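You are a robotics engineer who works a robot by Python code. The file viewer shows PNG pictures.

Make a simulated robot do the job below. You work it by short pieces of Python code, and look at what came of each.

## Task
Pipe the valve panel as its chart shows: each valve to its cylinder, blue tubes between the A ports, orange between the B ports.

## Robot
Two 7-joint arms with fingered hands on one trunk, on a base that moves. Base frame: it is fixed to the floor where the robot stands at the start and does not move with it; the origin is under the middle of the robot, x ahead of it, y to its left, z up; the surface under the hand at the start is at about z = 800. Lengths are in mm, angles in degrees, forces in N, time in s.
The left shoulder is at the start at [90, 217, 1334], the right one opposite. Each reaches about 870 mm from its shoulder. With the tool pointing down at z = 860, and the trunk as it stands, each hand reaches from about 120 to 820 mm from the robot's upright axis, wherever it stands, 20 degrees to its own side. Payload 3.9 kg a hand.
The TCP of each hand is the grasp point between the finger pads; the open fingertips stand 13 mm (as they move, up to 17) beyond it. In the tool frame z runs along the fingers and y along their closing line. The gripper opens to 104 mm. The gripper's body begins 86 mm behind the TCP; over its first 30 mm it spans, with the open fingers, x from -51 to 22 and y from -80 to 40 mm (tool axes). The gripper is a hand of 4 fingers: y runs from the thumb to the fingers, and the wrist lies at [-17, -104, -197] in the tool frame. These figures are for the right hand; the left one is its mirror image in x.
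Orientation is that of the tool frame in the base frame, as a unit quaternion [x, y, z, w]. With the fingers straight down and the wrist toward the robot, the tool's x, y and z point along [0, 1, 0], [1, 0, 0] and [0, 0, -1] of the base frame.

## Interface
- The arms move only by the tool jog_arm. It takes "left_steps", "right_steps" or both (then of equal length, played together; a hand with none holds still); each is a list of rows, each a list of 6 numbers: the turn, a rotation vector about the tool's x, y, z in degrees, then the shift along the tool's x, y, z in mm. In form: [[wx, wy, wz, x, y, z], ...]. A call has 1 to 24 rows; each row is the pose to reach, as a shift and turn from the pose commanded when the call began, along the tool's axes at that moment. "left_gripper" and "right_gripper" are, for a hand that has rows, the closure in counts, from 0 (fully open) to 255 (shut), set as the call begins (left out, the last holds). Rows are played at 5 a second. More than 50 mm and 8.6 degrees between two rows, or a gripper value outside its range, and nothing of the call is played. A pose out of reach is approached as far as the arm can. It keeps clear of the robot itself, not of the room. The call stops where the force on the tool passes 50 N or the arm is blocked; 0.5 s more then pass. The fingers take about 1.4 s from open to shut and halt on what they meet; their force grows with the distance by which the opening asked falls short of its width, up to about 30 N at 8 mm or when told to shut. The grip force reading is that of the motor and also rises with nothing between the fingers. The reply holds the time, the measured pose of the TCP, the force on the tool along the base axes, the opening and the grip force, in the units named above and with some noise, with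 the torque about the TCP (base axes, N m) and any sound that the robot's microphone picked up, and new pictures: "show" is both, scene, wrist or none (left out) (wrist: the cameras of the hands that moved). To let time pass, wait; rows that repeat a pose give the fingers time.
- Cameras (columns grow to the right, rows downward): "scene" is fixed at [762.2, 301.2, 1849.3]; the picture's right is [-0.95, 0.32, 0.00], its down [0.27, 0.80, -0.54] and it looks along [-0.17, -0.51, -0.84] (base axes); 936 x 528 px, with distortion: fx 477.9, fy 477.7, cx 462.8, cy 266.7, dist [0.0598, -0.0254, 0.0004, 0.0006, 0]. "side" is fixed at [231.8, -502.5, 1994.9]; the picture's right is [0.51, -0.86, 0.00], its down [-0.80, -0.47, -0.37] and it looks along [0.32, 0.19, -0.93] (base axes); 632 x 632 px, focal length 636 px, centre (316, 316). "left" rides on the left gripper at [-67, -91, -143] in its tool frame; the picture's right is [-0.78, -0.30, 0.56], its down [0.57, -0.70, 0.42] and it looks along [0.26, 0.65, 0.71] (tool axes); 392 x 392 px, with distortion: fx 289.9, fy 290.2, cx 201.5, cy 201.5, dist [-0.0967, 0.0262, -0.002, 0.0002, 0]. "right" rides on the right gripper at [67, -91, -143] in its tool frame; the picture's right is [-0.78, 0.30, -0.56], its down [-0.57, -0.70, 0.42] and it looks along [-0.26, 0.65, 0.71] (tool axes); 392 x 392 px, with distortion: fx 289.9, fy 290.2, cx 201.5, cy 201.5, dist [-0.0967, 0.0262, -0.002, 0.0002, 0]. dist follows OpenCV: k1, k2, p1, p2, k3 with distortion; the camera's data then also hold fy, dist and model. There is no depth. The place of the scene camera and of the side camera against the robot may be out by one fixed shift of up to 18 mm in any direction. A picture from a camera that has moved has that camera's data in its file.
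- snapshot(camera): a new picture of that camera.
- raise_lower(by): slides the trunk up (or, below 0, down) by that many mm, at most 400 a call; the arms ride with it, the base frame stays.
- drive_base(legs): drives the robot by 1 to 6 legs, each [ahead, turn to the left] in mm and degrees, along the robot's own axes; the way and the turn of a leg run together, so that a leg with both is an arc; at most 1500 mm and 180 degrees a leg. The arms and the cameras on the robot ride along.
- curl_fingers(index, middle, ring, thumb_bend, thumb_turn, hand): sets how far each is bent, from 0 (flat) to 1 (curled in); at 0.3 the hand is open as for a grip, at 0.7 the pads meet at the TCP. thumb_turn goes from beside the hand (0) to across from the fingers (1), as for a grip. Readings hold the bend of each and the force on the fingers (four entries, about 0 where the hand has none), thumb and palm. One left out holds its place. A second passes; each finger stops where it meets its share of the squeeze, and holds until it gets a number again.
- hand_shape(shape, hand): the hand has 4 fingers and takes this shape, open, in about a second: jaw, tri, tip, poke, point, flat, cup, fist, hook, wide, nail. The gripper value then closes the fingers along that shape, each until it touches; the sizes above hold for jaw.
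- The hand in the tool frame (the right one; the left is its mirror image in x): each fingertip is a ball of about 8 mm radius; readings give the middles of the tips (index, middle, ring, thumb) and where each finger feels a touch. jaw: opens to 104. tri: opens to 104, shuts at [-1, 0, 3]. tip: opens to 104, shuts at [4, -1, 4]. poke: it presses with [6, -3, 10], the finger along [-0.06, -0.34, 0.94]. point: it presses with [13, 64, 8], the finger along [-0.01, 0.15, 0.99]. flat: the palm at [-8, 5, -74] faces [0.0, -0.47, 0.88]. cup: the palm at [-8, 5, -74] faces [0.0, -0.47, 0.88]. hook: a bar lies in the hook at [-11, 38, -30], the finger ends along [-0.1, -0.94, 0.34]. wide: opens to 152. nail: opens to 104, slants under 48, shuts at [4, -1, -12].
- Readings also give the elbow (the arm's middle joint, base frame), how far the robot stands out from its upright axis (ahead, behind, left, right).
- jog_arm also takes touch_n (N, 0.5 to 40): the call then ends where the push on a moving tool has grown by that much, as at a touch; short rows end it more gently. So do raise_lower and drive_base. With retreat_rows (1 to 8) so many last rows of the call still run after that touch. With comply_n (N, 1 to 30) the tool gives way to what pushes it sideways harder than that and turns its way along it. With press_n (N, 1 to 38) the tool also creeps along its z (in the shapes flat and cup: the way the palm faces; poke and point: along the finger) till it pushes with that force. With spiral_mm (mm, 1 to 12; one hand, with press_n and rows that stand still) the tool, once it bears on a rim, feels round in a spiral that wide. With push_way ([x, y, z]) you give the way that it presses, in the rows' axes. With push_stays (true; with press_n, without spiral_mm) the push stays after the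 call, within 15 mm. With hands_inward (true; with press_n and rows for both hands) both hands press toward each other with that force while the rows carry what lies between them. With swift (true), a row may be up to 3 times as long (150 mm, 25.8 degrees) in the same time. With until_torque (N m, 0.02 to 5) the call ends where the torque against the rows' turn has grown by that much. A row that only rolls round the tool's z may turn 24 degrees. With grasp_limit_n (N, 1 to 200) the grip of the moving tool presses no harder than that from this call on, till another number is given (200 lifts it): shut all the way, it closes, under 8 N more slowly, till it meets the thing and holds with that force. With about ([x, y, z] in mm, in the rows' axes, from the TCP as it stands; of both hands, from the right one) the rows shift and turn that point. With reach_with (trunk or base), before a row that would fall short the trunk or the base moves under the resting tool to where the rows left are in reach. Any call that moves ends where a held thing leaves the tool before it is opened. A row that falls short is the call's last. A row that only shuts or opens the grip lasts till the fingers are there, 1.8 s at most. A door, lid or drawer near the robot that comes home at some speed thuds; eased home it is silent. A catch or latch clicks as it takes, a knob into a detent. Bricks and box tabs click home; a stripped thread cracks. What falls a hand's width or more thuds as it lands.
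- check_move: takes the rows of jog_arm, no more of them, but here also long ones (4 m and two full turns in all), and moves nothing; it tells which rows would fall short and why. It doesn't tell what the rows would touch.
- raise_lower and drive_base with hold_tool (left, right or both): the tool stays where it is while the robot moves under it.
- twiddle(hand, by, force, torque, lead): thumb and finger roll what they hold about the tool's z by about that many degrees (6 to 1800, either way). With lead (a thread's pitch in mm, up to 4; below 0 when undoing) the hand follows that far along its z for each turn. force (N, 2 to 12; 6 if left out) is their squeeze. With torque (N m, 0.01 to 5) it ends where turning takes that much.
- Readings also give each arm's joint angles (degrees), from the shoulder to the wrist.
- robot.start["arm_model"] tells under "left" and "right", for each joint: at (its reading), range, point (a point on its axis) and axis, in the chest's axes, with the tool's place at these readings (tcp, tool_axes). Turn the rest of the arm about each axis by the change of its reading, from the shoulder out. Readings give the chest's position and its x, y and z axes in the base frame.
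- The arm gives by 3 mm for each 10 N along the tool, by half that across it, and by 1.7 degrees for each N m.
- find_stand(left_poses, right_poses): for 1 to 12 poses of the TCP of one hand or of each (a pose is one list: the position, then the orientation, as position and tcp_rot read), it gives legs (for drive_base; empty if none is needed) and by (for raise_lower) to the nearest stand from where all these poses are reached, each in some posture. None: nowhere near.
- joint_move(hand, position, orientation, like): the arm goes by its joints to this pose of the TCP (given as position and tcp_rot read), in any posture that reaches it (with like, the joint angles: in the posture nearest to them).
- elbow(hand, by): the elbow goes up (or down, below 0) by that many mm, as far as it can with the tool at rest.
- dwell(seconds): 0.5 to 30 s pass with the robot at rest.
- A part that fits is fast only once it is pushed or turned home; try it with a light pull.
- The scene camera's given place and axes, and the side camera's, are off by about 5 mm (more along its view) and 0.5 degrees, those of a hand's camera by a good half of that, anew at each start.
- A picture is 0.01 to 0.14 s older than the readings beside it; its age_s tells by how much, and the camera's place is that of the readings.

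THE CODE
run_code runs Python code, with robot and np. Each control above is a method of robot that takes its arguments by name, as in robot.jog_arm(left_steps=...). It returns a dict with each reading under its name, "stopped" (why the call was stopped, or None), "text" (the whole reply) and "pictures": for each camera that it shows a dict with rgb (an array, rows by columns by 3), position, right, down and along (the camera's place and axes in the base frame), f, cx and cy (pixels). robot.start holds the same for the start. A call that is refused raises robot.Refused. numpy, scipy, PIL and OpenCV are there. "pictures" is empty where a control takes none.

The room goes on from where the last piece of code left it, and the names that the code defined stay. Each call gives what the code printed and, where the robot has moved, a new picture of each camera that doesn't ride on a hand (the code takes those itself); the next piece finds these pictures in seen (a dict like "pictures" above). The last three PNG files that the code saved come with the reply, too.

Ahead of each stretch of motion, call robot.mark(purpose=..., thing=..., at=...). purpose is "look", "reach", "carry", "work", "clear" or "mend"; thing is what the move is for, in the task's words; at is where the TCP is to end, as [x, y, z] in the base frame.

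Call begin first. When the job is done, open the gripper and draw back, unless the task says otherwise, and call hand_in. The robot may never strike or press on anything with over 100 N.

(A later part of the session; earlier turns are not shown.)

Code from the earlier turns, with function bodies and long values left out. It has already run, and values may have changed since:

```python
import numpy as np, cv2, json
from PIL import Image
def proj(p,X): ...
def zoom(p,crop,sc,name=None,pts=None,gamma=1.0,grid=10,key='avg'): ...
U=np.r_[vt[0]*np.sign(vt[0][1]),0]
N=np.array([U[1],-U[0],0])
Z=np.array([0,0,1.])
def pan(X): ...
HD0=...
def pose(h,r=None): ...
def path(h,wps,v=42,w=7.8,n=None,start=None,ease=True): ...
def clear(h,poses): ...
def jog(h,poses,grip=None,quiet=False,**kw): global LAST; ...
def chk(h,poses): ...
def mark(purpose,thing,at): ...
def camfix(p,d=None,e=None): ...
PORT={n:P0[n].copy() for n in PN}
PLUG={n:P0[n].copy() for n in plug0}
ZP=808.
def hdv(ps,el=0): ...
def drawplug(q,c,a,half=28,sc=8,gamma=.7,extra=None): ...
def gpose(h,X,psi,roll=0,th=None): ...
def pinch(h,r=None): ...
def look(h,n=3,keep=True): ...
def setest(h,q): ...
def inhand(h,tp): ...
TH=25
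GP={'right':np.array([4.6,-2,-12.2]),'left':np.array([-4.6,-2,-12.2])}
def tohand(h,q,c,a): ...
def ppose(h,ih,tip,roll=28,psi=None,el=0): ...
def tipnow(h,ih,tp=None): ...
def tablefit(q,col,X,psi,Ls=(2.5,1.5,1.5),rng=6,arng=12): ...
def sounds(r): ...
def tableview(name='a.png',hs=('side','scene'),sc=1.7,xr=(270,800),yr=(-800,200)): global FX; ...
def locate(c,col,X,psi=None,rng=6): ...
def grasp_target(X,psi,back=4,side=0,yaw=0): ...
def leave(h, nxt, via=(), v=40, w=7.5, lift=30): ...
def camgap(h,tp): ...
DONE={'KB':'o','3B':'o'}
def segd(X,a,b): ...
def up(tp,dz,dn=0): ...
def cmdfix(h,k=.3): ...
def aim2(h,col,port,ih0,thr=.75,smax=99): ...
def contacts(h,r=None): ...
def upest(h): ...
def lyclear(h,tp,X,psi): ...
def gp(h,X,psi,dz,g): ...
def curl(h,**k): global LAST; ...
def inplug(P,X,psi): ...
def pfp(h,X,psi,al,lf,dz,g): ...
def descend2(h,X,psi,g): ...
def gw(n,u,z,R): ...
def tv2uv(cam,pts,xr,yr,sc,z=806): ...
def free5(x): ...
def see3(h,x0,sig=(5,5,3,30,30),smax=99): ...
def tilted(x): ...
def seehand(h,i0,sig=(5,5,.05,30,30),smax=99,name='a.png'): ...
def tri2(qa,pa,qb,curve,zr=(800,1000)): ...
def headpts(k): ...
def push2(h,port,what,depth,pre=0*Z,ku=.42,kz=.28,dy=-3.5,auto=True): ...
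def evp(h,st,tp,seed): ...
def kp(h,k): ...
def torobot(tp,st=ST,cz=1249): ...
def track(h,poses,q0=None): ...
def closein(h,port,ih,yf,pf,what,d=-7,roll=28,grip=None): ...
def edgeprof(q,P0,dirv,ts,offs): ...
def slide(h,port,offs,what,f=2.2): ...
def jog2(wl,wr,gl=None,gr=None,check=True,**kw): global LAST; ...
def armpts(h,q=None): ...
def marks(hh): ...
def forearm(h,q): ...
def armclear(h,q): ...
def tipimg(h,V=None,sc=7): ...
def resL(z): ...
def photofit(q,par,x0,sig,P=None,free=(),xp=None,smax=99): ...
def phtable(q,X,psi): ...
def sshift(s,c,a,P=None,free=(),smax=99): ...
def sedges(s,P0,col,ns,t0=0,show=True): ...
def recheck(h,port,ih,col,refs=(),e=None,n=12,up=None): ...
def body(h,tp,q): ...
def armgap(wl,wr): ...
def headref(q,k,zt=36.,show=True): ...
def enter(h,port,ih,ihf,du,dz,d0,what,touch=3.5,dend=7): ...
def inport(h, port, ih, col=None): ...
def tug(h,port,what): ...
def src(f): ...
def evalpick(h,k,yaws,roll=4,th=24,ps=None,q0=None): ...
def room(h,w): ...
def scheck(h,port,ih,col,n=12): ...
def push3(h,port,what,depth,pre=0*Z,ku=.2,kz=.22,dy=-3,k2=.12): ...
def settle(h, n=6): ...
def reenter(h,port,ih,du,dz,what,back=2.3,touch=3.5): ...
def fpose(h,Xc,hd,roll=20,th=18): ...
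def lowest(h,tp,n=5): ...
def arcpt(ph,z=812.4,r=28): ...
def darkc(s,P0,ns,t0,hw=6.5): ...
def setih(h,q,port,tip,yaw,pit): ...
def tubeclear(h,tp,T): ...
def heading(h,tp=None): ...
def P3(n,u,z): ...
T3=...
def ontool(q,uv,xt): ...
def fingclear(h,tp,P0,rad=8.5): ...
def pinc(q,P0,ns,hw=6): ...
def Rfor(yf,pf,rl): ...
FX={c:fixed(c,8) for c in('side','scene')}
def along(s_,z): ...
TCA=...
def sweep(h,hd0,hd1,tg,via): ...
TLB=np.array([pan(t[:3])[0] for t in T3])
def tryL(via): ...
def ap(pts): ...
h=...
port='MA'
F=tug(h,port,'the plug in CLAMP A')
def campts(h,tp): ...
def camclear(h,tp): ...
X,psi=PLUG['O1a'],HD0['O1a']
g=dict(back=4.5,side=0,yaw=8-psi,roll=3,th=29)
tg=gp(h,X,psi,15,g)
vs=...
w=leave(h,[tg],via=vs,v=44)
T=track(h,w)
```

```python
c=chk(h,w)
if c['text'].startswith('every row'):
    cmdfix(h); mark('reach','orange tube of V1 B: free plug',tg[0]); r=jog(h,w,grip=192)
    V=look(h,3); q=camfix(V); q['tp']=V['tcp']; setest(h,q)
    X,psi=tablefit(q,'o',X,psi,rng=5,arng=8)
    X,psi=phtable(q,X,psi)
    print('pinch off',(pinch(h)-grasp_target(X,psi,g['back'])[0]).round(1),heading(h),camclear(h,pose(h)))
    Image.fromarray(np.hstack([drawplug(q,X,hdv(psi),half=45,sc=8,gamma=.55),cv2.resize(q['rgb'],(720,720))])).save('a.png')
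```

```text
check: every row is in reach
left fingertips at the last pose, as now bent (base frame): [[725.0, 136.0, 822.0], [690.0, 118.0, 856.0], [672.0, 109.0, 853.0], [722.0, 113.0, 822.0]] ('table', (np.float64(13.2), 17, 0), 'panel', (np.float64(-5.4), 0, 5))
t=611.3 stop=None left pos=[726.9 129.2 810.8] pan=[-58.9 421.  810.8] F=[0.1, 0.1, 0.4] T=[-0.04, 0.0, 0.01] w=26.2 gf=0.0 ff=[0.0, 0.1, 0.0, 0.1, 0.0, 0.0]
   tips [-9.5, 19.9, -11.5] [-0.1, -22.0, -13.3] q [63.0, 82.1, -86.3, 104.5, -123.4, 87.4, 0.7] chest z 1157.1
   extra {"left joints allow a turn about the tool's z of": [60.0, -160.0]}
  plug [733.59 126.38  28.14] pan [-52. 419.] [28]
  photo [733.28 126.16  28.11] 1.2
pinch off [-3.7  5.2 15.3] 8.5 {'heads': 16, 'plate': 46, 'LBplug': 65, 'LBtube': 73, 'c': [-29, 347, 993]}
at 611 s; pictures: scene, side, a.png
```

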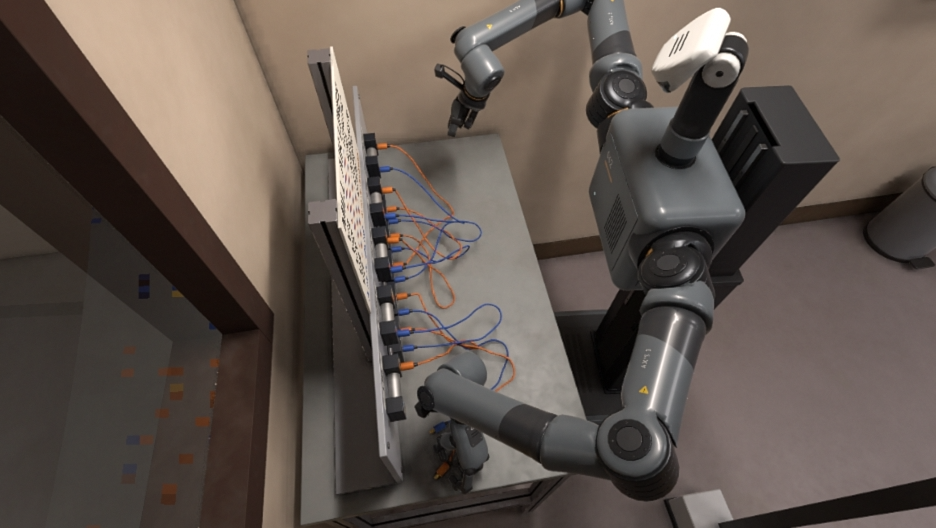

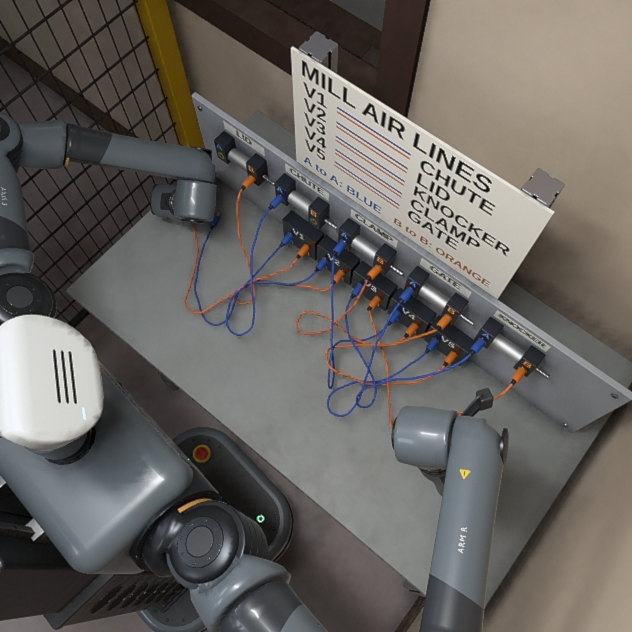

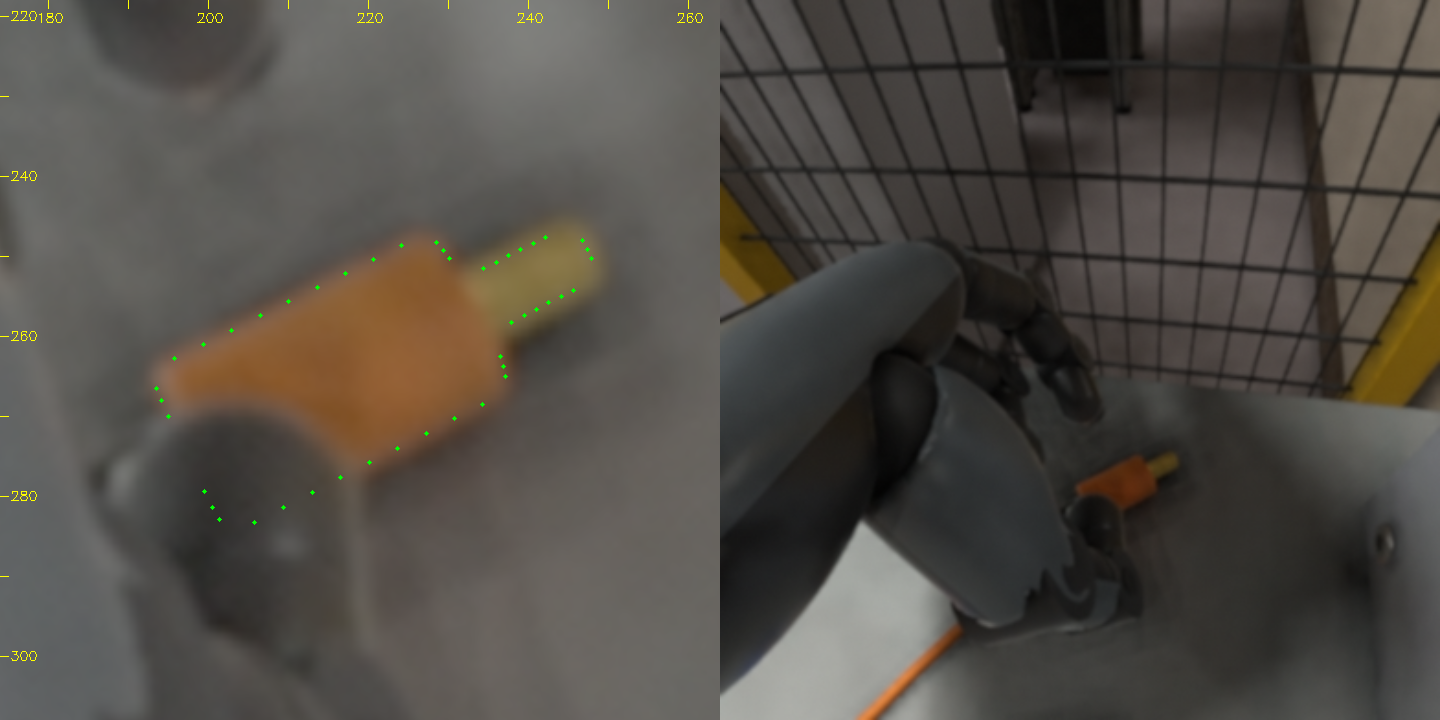

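```python
g=dict(back=4.2,side=0,yaw=9-psi,roll=3,th=28.5)
print(camclear(h,gp(h,X,psi,0,g)))
mark('reach','orange tube of V1 B: free plug',gp(h,X,psi,0,g)[0])
r=descend2(h,X,psi,g)
V=look(h,2); q=camfix(V); q['tp']=V['tcp']; setest(h,q)
X,psi=tablefit(q,'o',X,psi,rng=4,arng=8)
off=(pinch(h)-X)@np.c_[hdv(psi),hdv(psi+90)]; print('off',off.round(1))
if pinch(h)[2]-ZP<3.3 and -6.5<off[0]<-2 and abs(off[1])<3.5:
    p,R=pose(h); dn=(R.T@(-Z)).round(3).tolist(); a_=hdv(heading(h))
    r=jog(h,[(p,R),(p-.7*a_,R),(p-1.5*a_,R),(p-1.5*a_,R),(p-1.5*a_,R)],grip=255,grasp_limit_n=16,press_n=5.5,push_way=dn)
    V=look(h,3); q=camfix(V); q['tp']=V['tcp']; setest(h,q)
    X,psi=tablefit(q,'o',X,heading(h)-4,rng=4.5,arng=16); ih=tohand(h,q,X,hdv(psi)); print('  gripped',ih.round(2),contacts(h))
Image.fromarray(np.hstack([drawplug(q,X,hdv(psi),half=45,sc=8,gamma=.55),cv2.resize(q['rgb'],(720,720))])).save('a.png')
```

```text
{'heads': 9, 'plate': 39, 'LBplug': 60, 'LBtube': 67, 'c': [-22, 343, 978]}
t=613.2 stop=stopped in row 6 (left hand): the force on the tool changed by as much as was asked; the commanded pose now lies on the row's line, as far along as the tool got left pos=[730.5 122.6 797. ] pan=[-54.3 415.1 797. ] F=[0.1, -0.2, 2.0] T=[0.02, 0.01, -0.01] w=25.4 gf=0.1 ff=[1.2, 0.0, 0.1, 0.0, 0.0, 0.0]
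   tips [-9.5, 19.9, -11.5] [-0.2, -20.4, -13.6] q [62.1, 79.0, -86.4, 101.3, -123.3, 87.1, 0.9] chest z 1158.4
   extra {'left_touch': [[-4.5, 24.0, -5.1], None, None, None], "left joints allow a turn about the tool's z of": [60.0, -270.0], 'stopped in row 6 (left hand)': "the force on the tool changed by as much as was asked; the commanded pose now lies on the row's line, as far along as the tool got"}
   pinch height 1.7 off [-0.3 -2.4] [[-4.5, 24.0, -5.1], None, None, None]
  plug [732.63 126.64  29.21] pan [-53. 419.] [34]
off [-5.3 -2.1]
t=615.8 stop=None left pos=[729.6 121.8 795.1] pan=[-55.1 414.1 795.1] F=[2.0, 0.9, 6.1] T=[-0.03, 0.02, -0.01] w=8.1 gf=16.2 ff=[15.8, 0.0, 0.0, 0.1, 17.8, 0.0]
   tips [-7.7, 9.5, -12.7] [0.1, -13.4, -13.9] q [61.9, 79.0, -86.4, 101.4, -123.5, 86.8, 1.1] chest z 1158.5
   extra {'left_mean force': [1.52, 0.35, 6.11], 'left_touch': [[-7.3, 5.1, -9.5], None, None, [-2.0, -8.4, -10.3]], 'right_mean force': [0.07, -0.15, -0.32], "left joints allow a turn about the tool's z of": [60.0, -270.0]}
  plug [733.34 121.04   7.47] pan [-51. 414.] [26]
  gripped [ 4.43 -1.48  0.11 -1.28 -3.43] [array([ 2.1,  7.6, -1.8]), array([-0.2, -6.7, -2.4])]
at 616 s; pictures: scene, side, a.png
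```

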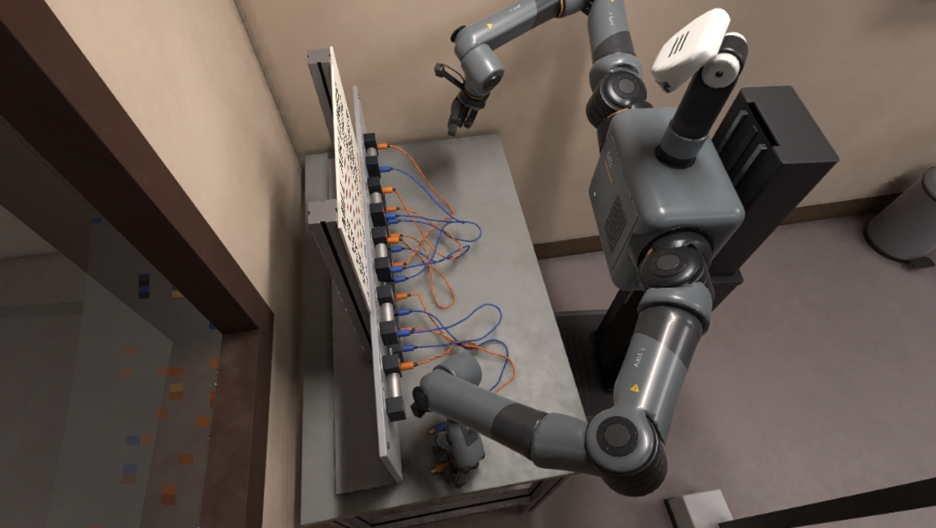

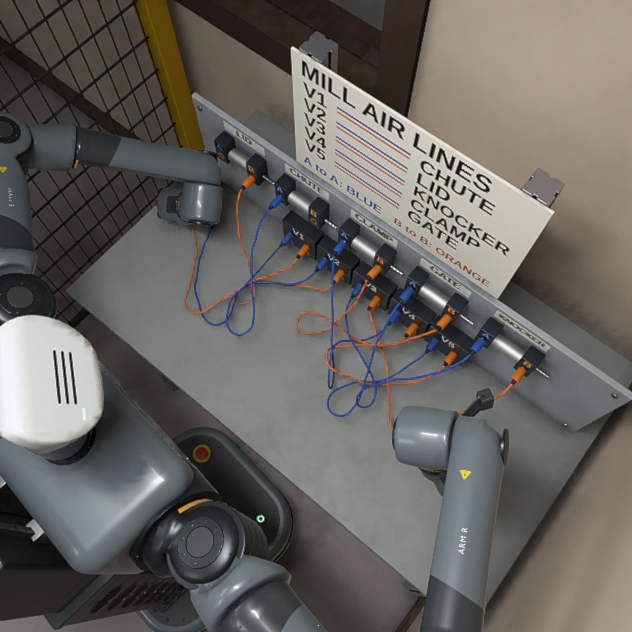

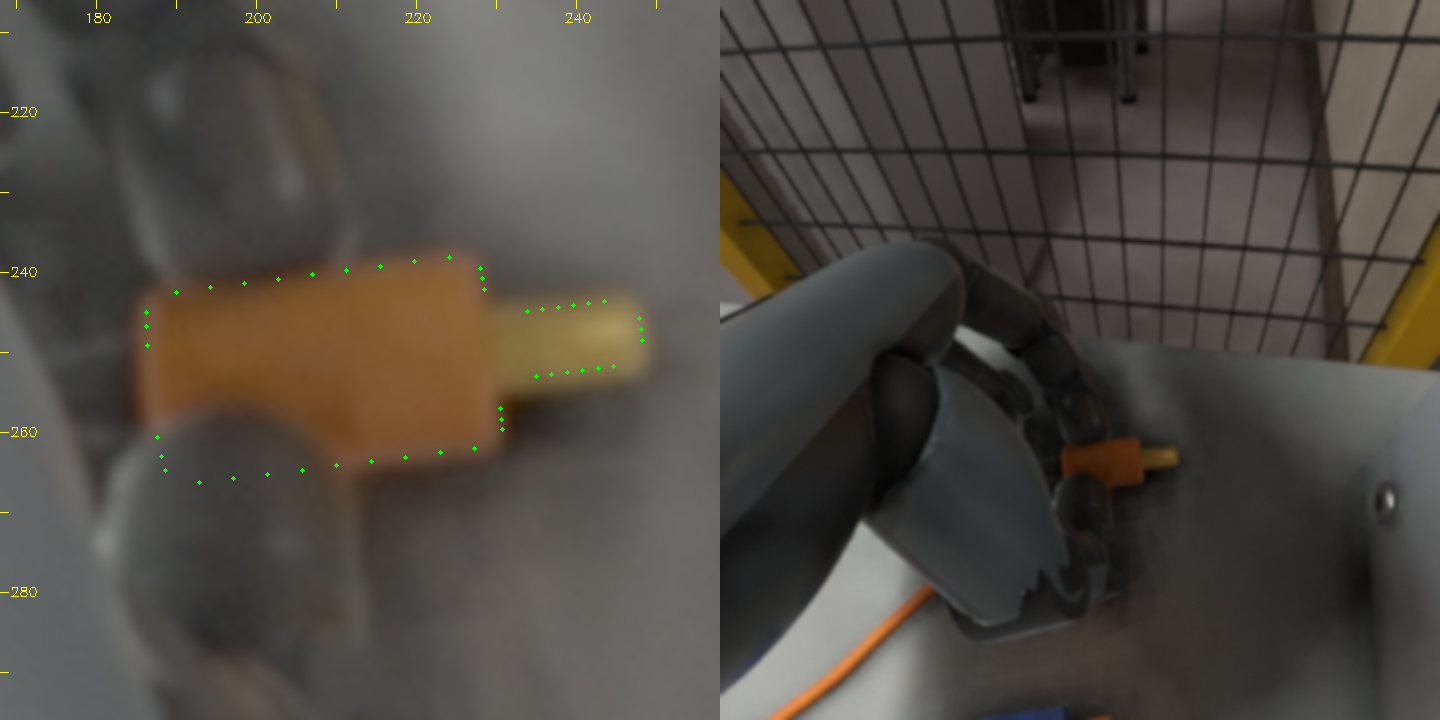

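```python
x,pf,P,rms=photofit(q,inhand(h,q['tp']),ih,[5,5,.05,30,2]); print(x.round(2),rms); ih=x.copy(); ih[3]=-3
what='orange tube V1 B to CHUTE B'; port='CB'; col='o'
p,R=pose(h); tgt=ppose(h,ih,PORT[port]-35*N,28)
head=[(p+4*Z-1*N,R),(p+13*Z-5*N,R)]
vs=[gpose(h,P3(-85,405,890),0,8,28),gpose(h,P3(-100,325,985),-6,16,28),gpose(h,P3(-112,200,1005),-7,26,28),(tgt[0]-35*N+8*U+8*Z,tgt[1])]
w=head+path(h,vs+[tgt],v=32,w=7,start=head[-1])
T=track(h,w); print(len(w),T[:,3].round().astype(int).tolist(),T[:,4].max().round(1)); print('arm',[armclear(h,t[5:])[0] for t in T]); print('hand',[int(clear(h,[x_])[3][0]) for x_ in w])
print('LB',[int(tubeclear(h,x_,T3)[0][1]) for x_ in w],'\nCA',[int(tubeclear(h,x_,TCA)[0][1]) for x_ in w],'\ncam',[min(v for k_,v in camclear(h,x_).items() if k_!='c') for x_ in w])
pe=ppose(h,ih,PORT[port]+10.7*N,28); print(camgap(h,pe),clear(h,[pe]),fingclear(h,pe,PORT['CA']),tubeclear(h,pe,TCA)); armgap(w,[pose('right')])
print([pan(x_[0]+x_[1]@GP[h])[0].round().tolist() for x_ in w])
```

```text
[ 4.49 -1.19  0.11 -2.96 -2.22] 1.304347587237609
18 [28, 27, 28, 29, 24, 21, 19, 18, 16, 16, 15, 15, 17, 20, 21, 21, 22, 22] 0.0
arm [19, 23, 38, 70, 103, 130, 149, 151, 154, 154, 149, 145, 141, 133, 124, 114, 93, 81]
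hand [10, 14, 24, 47, 75, 78, 82, 85, 89, 95, 101, 104, 104, 99, 93, 85, 63, 51]
LB [17, 23, 41, 74, 101, 92, 80, 68, 63, 59, 60, 57, 57, 59, 63, 71, 67, 66] 
CA [67, 70, 84, 111, 139, 153, 142, 126, 109, 95, 84, 70, 62, 45, 34, 29, 26, 21] 
cam [11, 15, 25, 46, 71, 96, 115, 131, 146, 157, 165, 172, 173, 167, 156, 141, 122, 113]
('cam n max', np.float64(13.3), 'z', np.float64(1146.0), np.float64(1176.0), 'u', np.float64(111.0)) ('table', (np.float64(155.2), 0, 1), 'panel', (np.float64(5.4), 0, 5)) (19.7, 21.7) [(2, 18.5), (8, 38.5), (1, 39.2)]
arm gap [531, 527, 522, 514, 507, 495, 480, 462, 443, 421, 399, 376, 354, 329, 303, 281, 280, 284]
  left room (19, 'heads') margin 15.0 err 0.0 | right room (37, 'wall') margin 16.0 err 0.0
[[-57.0, 414.0, 812.0], [-61.0, 414.0, 821.0], [-68.0, 413.0, 838.0], [-78.0, 409.0, 867.0], [-87.0, 403.0, 896.0], [-92.0, 391.0, 924.0], [-95.0, 373.0, 949.0], [-97.0, 351.0, 970.0], [-100.0, 325.0, 985.0], [-105.0, 296.0, 993.0], [-110.0, 266.0, 999.0], [-113.0, 236.0, 1003.0], [-113.0, 206.0, 1005.0], [-108.0, 175.0, 1002.0], [-103.0, 146.0, 994.0], [-97.0, 118.0, 982.0], [-74.0, 111.0, 976.0], [-62.0, 111.0, 974.0]]
at 616 s; pictures: none, as the robot has not moved
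```

```python
c=chk(h,w)
if c['text'].startswith('every row'):
    cmdfix(h); mark('carry',what,tgt[0]); r=jog(h,w,grip=255,grasp_limit_n=16)
    print(contacts(h),upest(h))
    ih[2]=.1+.6*(upest(h)+2.1)
    q,ih2,im=aim2(h,col,port,ih,thr=.7)
    Image.fromarray(im).save('b.png')
    scheck(h,port,ih2,col); headref(q,port)
```

```text
check: every row is in reach
left fingertips at the last pose, as now bent (base frame): [[679.0, -167.0, 967.0], [645.0, -163.0, 1004.0], [626.0, -168.0, 1006.0], [674.0, -188.0, 979.0]] ('table', (np.float64(1.7), 0, 0), 'panel', (np.float64(10.5), 0, 19))
t=619.9 stop=None left pos=[ 675.4 -181.9  959.2] pan=[-62.4 105.7 959.2] F=[-0.2, -0.8, 0.3] T=[0.01, 0.0, 0.02] w=7.6 gf=7.5 ff=[6.7, 0.1, 0.0, 0.0, 6.5, 0.0]
   tips [-8.2, 7.9, -11.9] [-0.1, -15.1, -12.8] q [82.0, 60.7, -73.5, 108.3, -99.6, 93.7, 8.3] chest z 1155.3
   extra {'left_touch': [[-6.6, 2.6, -10.2], None, None, [-1.3, -8.6, -11.3]], "left joints allow a turn about the tool's z of": [100.0, -320.0]}
[array([ 1.7,  5. , -1.3]), array([-1.2, -7.1, -1.8])] -1.55
  reg ['CB'] shift [ 0.58 -0.4   0.13 -0.01 -0.01 -0.  ] res [0.]
  edge [ 5.2 -2.1  0.4 -2.5 -2.4] photo [ 5.35 -3.29  0.43 -1.06  2.14] rms 1.4 
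  tip rel port [-33.32   1.13   0.4 ] axis [4.1 2.8]
[-33.32   1.13   0.4 ] zf -0.57 apparent tip 0.9 slope 0.044 expected pin 0.71 body 0.27 upper edge -7.17
 pin [(-0.3, 60), (-1.0, 79), (-1.4, 85), (-1.6, 83)]
 body [(-0.1, 41), (0.9, 40), (1.4, 41), (1.6, 41), (1.6, 43)]
   edges [-5.45  9.88] centre 2.22 width 15.3 levels [120.  14. 125.]
   head CB edges -13.39 13.64 centre 0.12
at 620 s; pictures: scene, side, b.png, a.png
```

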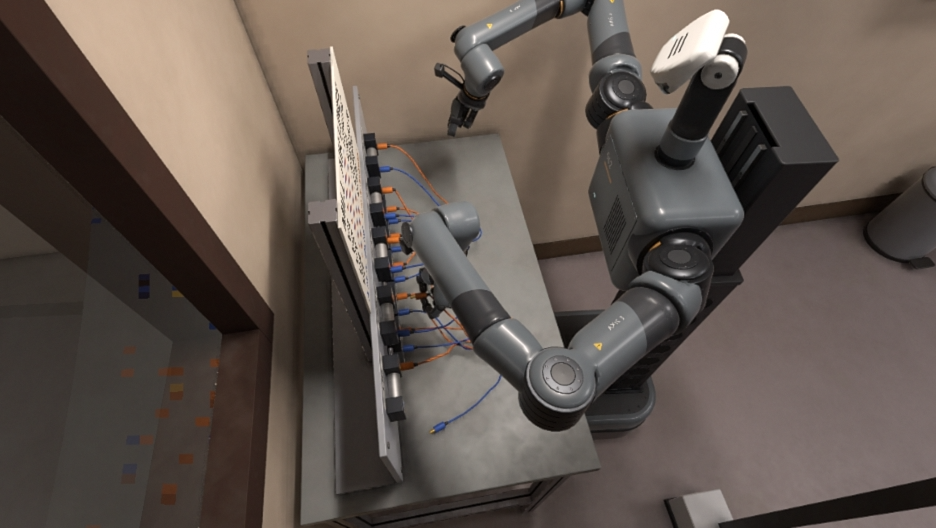

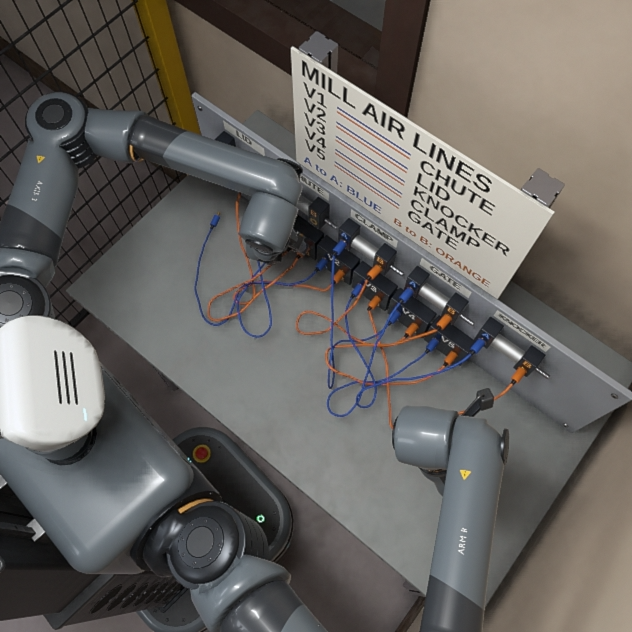

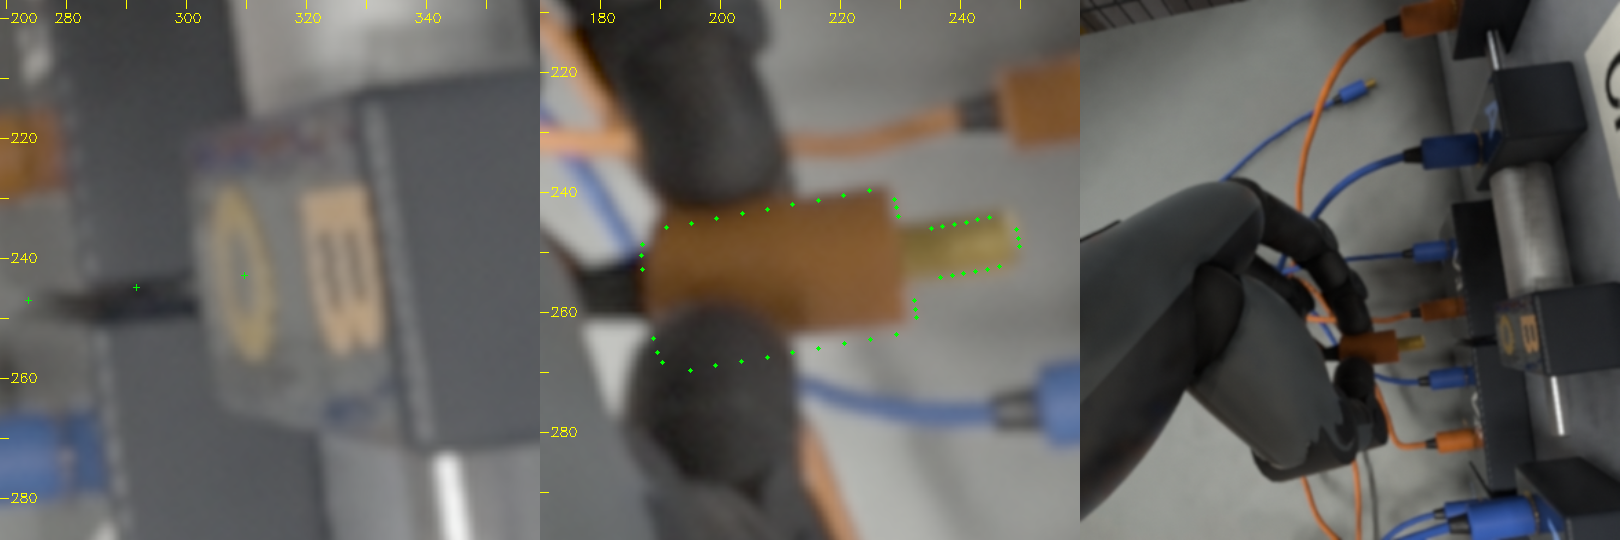

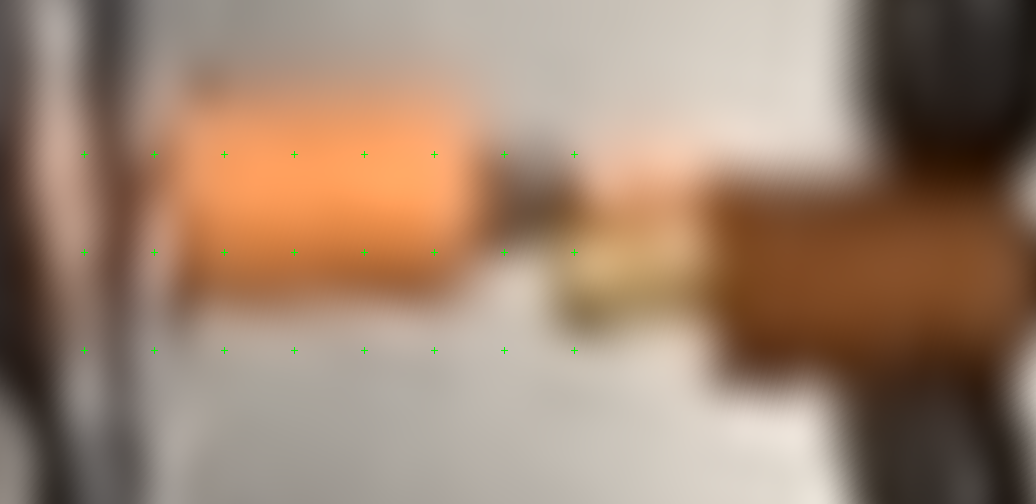

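```python
ih3=setih(h,q,port,(-33.3,1.2,-1.9),1.0,-0.5); print(ih3.round(2))
ihf=closein(h,port,ih3,ih3[3]-1.5,ih3[4],what)
x,rel_,qc=recheck(h,port,ih3,col)
t_,a_=tipnow(h,ih3); print('by hand pose',(pan(t_)-pan(PORT[port]))[0].round(2),np.degrees([a_@U,a_@Z]).round(1))
c_,a_=inhand(h,qc['tp'])(ih3); Image.fromarray(drawplug(qc,c_,a_,half=50,sc=8,gamma=.55,extra=np.array([PORT[port]-k*N for k in(0,4,15,30,45)]))).save('b.png')
```

```text
[ 5.37 -1.69  0.16 -2.24 -2.25]
  at home ('cam n max', np.float64(13.4), 'z', np.float64(1146.0), np.float64(1176.0), 'u', np.float64(111.0)) ('table', (np.float64(155.0), 0, 1), 'panel', (np.float64(5.7), 0, 5))
t=621.3 stop=None left pos=[ 702.5 -189.   962.8] pan=[-34.5 102.8 962.8] F=[-0.4, -0.1, -0.4] T=[-0.01, -0.03, 0.03] w=7.6 gf=7.5 ff=[6.8, 0.0, 0.1, 0.1, 6.5, 0.0]
   tips [-8.2, 7.9, -11.9] [-0.1, -15.1, -12.8] q [82.2, 59.1, -73.4, 102.6, -99.7, 93.2, 4.8] chest z 1155.3
   extra {'left_touch': [[-6.1, 2.8, -10.1], None, None, [-0.2, -8.5, -11.6]], "left joints allow a turn about the tool's z of": [110.0, -330.0]}
   [array([ 1.2,  5.1, -1.6]), array([-2.3, -7.3, -2. ])]
  in hand [ 5.54 -1.46  0.17 -3.88  0.75] 2.9 tip [-6.64 -1.44  1.96] axis [1.5 2.8] contacts up -1.8
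   head CB edges -15.03 11.91 centre -1.56
   edges [-8.77  6.76] centre -1.01 width 15.5 levels [93. 13. 97.]
  du 0.41 scene pin [(-5.5, 87), (-5.5, 103), (-5.5, 107), (-5.5, 103)] expected pin -0.68 body -0.67 upper edge -8.11 zf -0.57
by hand pose [-6.77 -1.65  0.72] [ 1.5 -0.7]
at 621 s; pictures: scene, side, a.png, b.png
```

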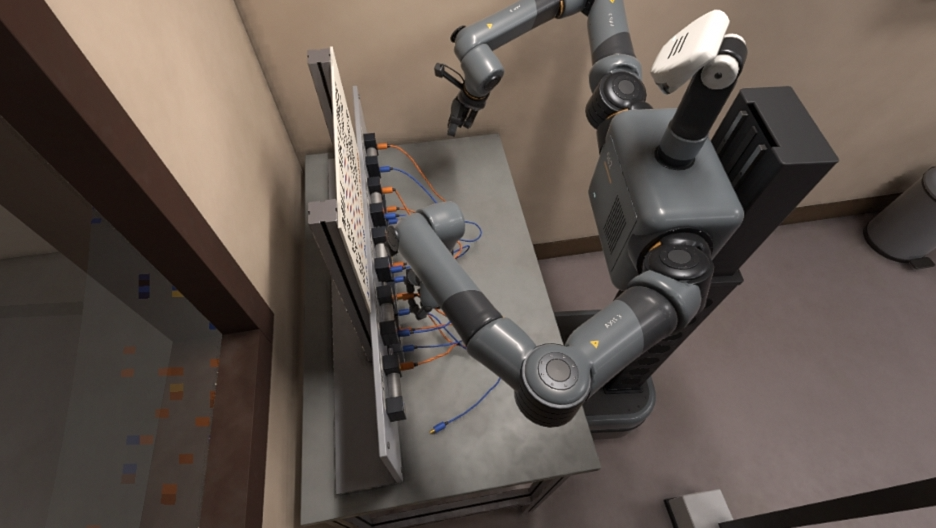

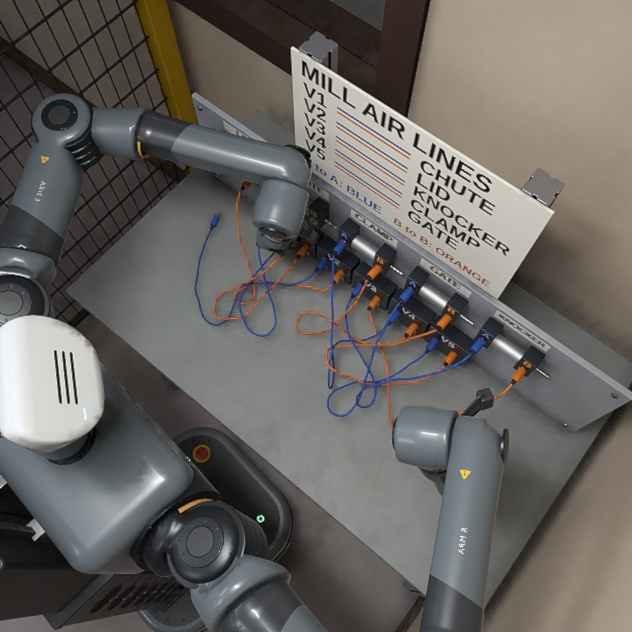

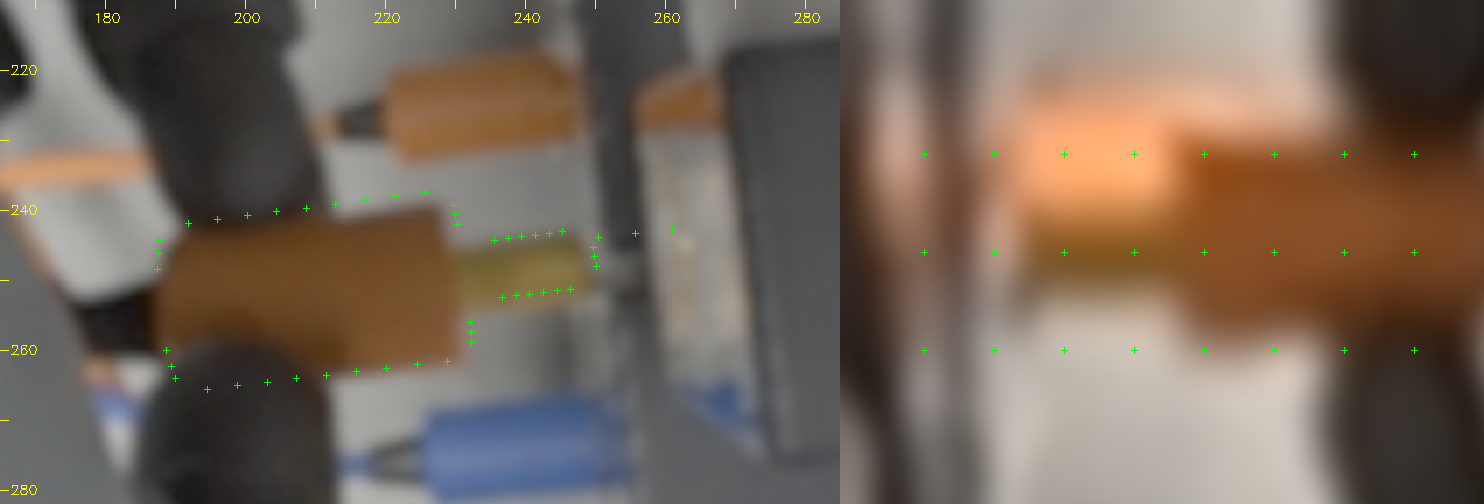

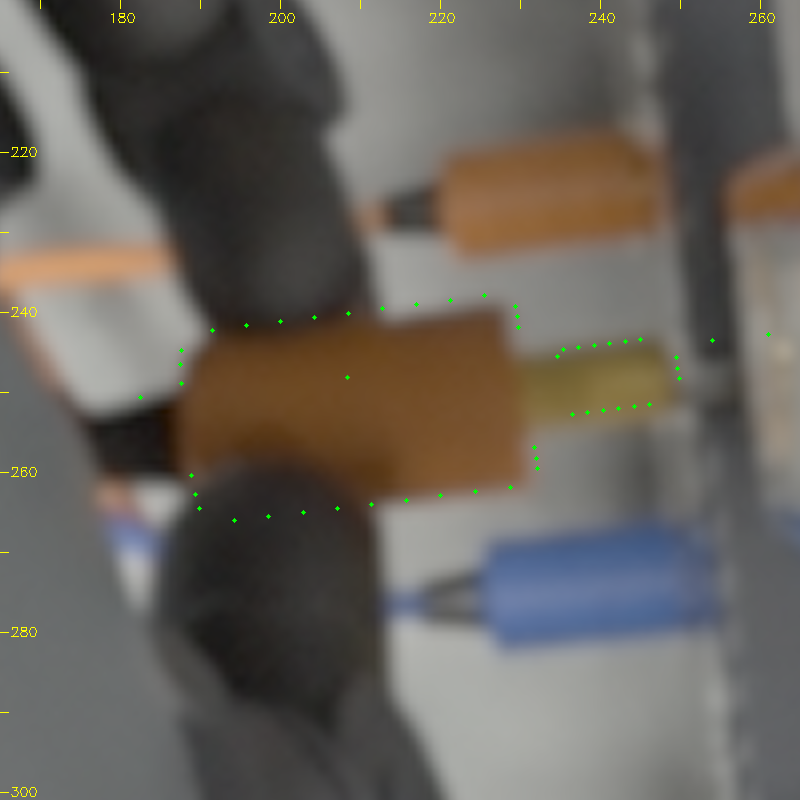

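```python
r=enter(h,port,ih3,ihf,-0.5,0.1,-6.8,what)
x2,rel2,qc=inport(h,port,ih3,col); headref(qc,port)
```

```text
t=623.5 stop=stopped in row 9 (left hand): the force on the tool changed by as much as was asked; the commanded pose now lies on the row's line, as far along as the tool got left pos=[ 712.  -189.7  963.7] pan=[-25.  103.6 963.7] F=[-0.8, 0.5, -0.2] T=[0.0, 0.02, 0.02] w=6.0 gf=14.8 ff=[13.5, 0.1, 0.0, 0.0, 12.2, 0.1]
   tips [-8.2, 7.9, -11.9] [-0.3, -14.5, -14.2] q [82.3, 58.5, -73.4, 100.4, -99.9, 93.0, 3.3] chest z 1155.3
   extra {'left_touch': [[-7.5, 4.9, -9.9], None, None, [-1.0, -6.8, -12.0]], "left joints allow a turn about the tool's z of": [110.0, -330.0], 'stopped in row 9 (left hand)': "the force on the tool changed by as much as was asked; the commanded pose now lies on the row's line, as far along as the tool got"}
   F n,u,z [-0.9  0.4 -0.2] moment about tip n,u,z [ 3. 24.  4.] []
   [array([ 2.1,  7.4, -1.3]), array([-2.1, -5.4, -1.4])]
  in hand [ 4.9 -2.3  0.2 -4.2 -0.1] 2.6 tip [ 2.5 -1.4  2.8] axis [0.6 2.2] 5.3
   edges [-7.87  6.81] centre -0.53 width 14.7 levels [73.  7. 86.]
   upper edge if in line -7.4
   head CB edges -14.21 12.7 centre -0.76
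at 624 s; pictures: scene, side, a.png
```

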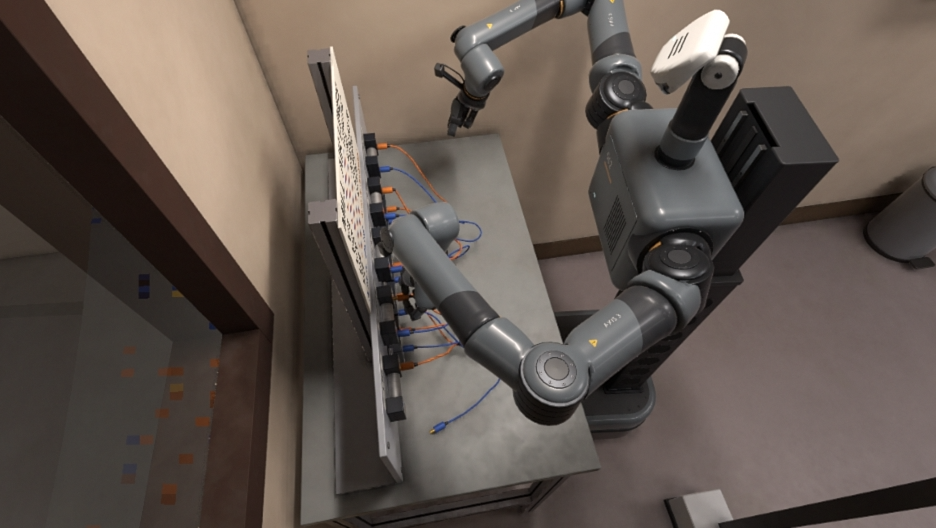

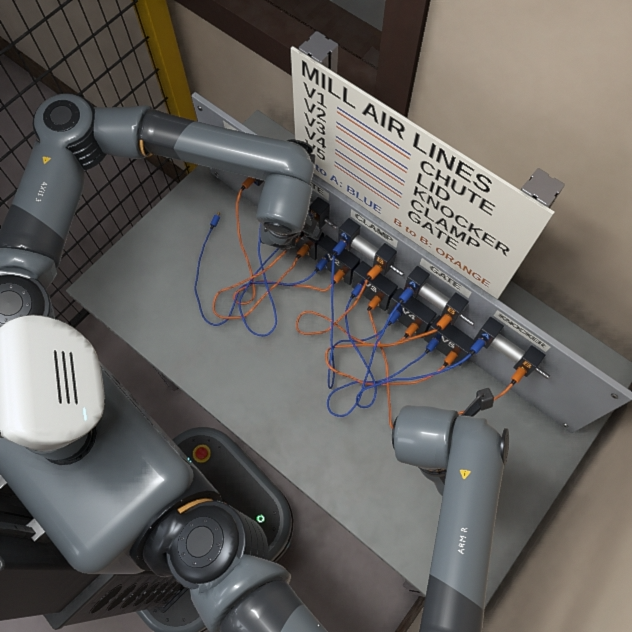

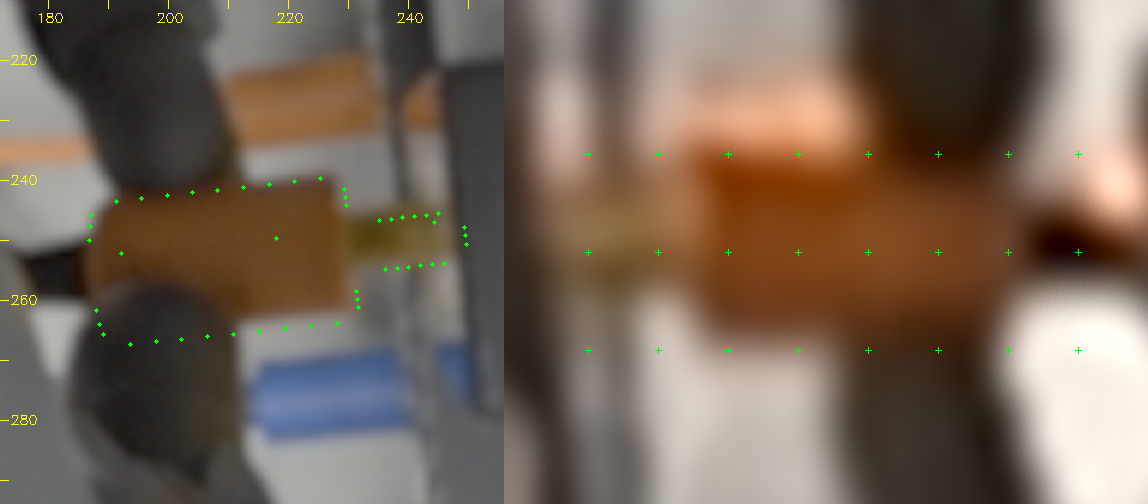

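```python
r=push3(h,port,what,2.6,pre=0*U+0*Z,ku=.17,kz=.2,k2=.08)
print(sounds(r))
x2,rel2,qc=inport(h,port,ih3,col)
```

```text
t 625.2 None [-20.7 105.6 963.7] [27.8, 0.0, 0.0, 0.0, 23.1, 0.1] 4.7
   F n,u,z [-7.9  1.8 -2.8] moment about tip n,u,z [-12. -19. -32.] []
   [array([ 2.3,  7. , -2. ]), array([-1. , -6.2, -3.4])] 9.8
  t 626.7 None [-14.7 105.6 964.5] [30.1, 0.1, 0.0, 0.1, 24.2, 0.0] 4.6
   F n,u,z [-12.2   2.9  -2.3] moment about tip n,u,z [-52.  30. -21.] ['heard: snap']
   [array([ 2.5,  6.6, -2.6]), array([-2.1, -6. , -3.8])] 13.7
['heard: snap']
  in hand [ 3.9 -1.2  0.2 -2.2  2.3] 2.2 tip [11.4  3.3  3.4] axis [6.6 3.4] 14.8
   edges [-7.4   6.78] centre -0.31 width 14.2 levels [52.  2. 57.]
   upper edge if in line -7.4
at 627 s; pictures: scene, side, a.png
```

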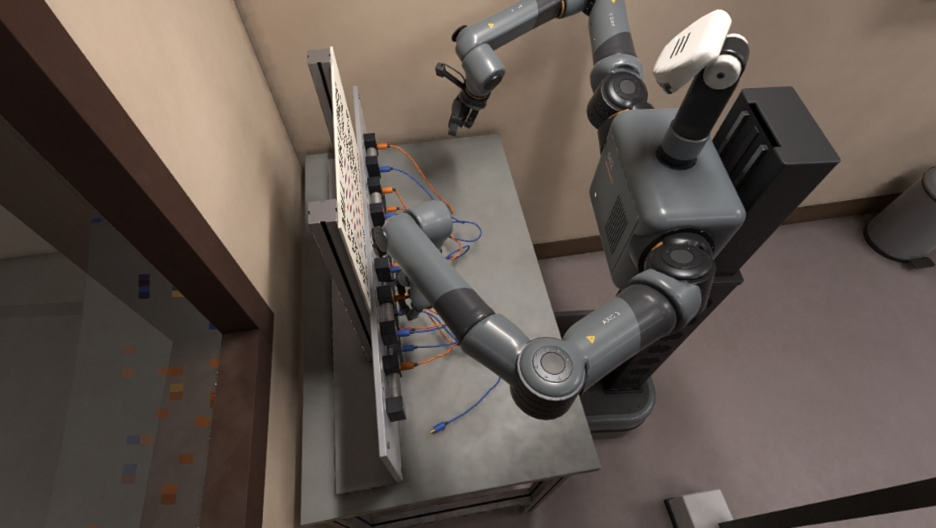

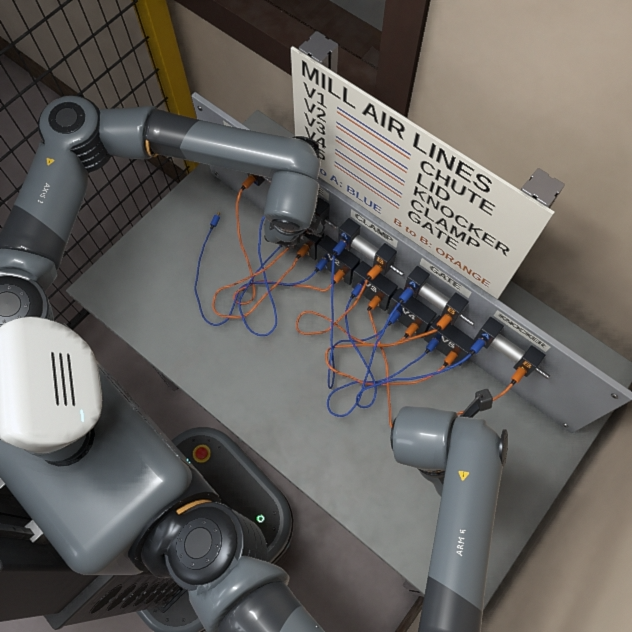

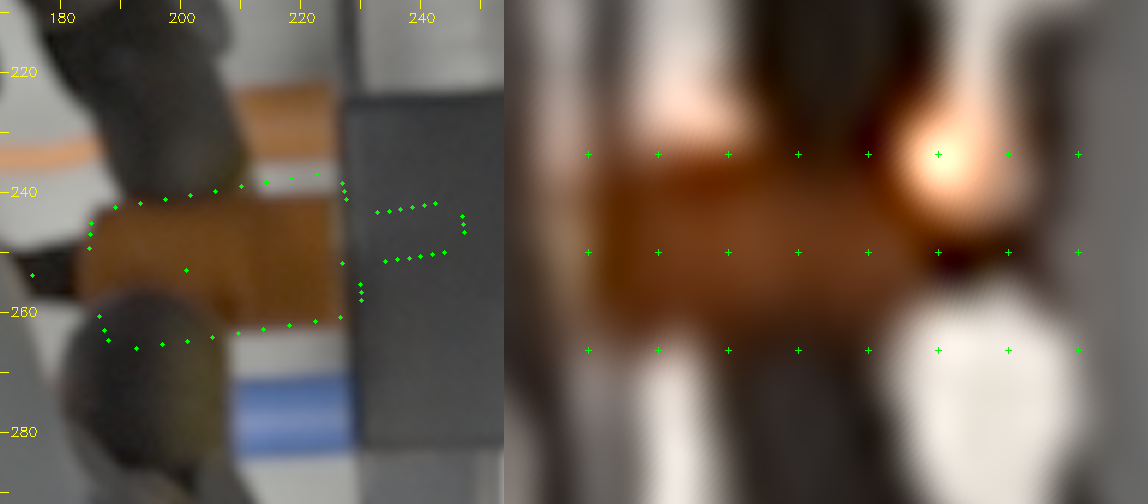

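```python
F=tug(h,port,'the plug in CHUTE B')
if F[0]>2: DONE['CB']='o'
tableview('a.png',sc=2.4,xr=(470,800),yr=(-230,190))
k='B1a'; X,psi=locate('side','b',PLUG[k],HD0[k],rng=10); X2,psi2=locate('scene','b',X,psi,rng=6)
PLUG[k]=(X+X2)/2; HD0[k]=(psi+psi2)/2
ims=[]
for c_ in ('side','scene'):
    uv=proj(FX[c_],T3[:,:3]); m=uv.mean(0)
    ims.append(zoom(FX[c_],(int(m[0])-55,int(m[1])-55,int(m[0])+55,int(m[1])+55),7,gamma=.8,pts=uv))
Image.fromarray(np.hstack(ims)).save('b.png')
```

```text
pull [ 0.  -0.8  0.9] [] [array([ 2.8,  5.1, -2.5]), array([ 0. , -8.5, -2.5])]
  plug [717.45  46.31  12.05] pan [-56. 338.] [36]
  plug [717.46  47.17  12.28] pan [-56. 339.] [45]
at 628 s; pictures: scene, side, a.png, b.png
```

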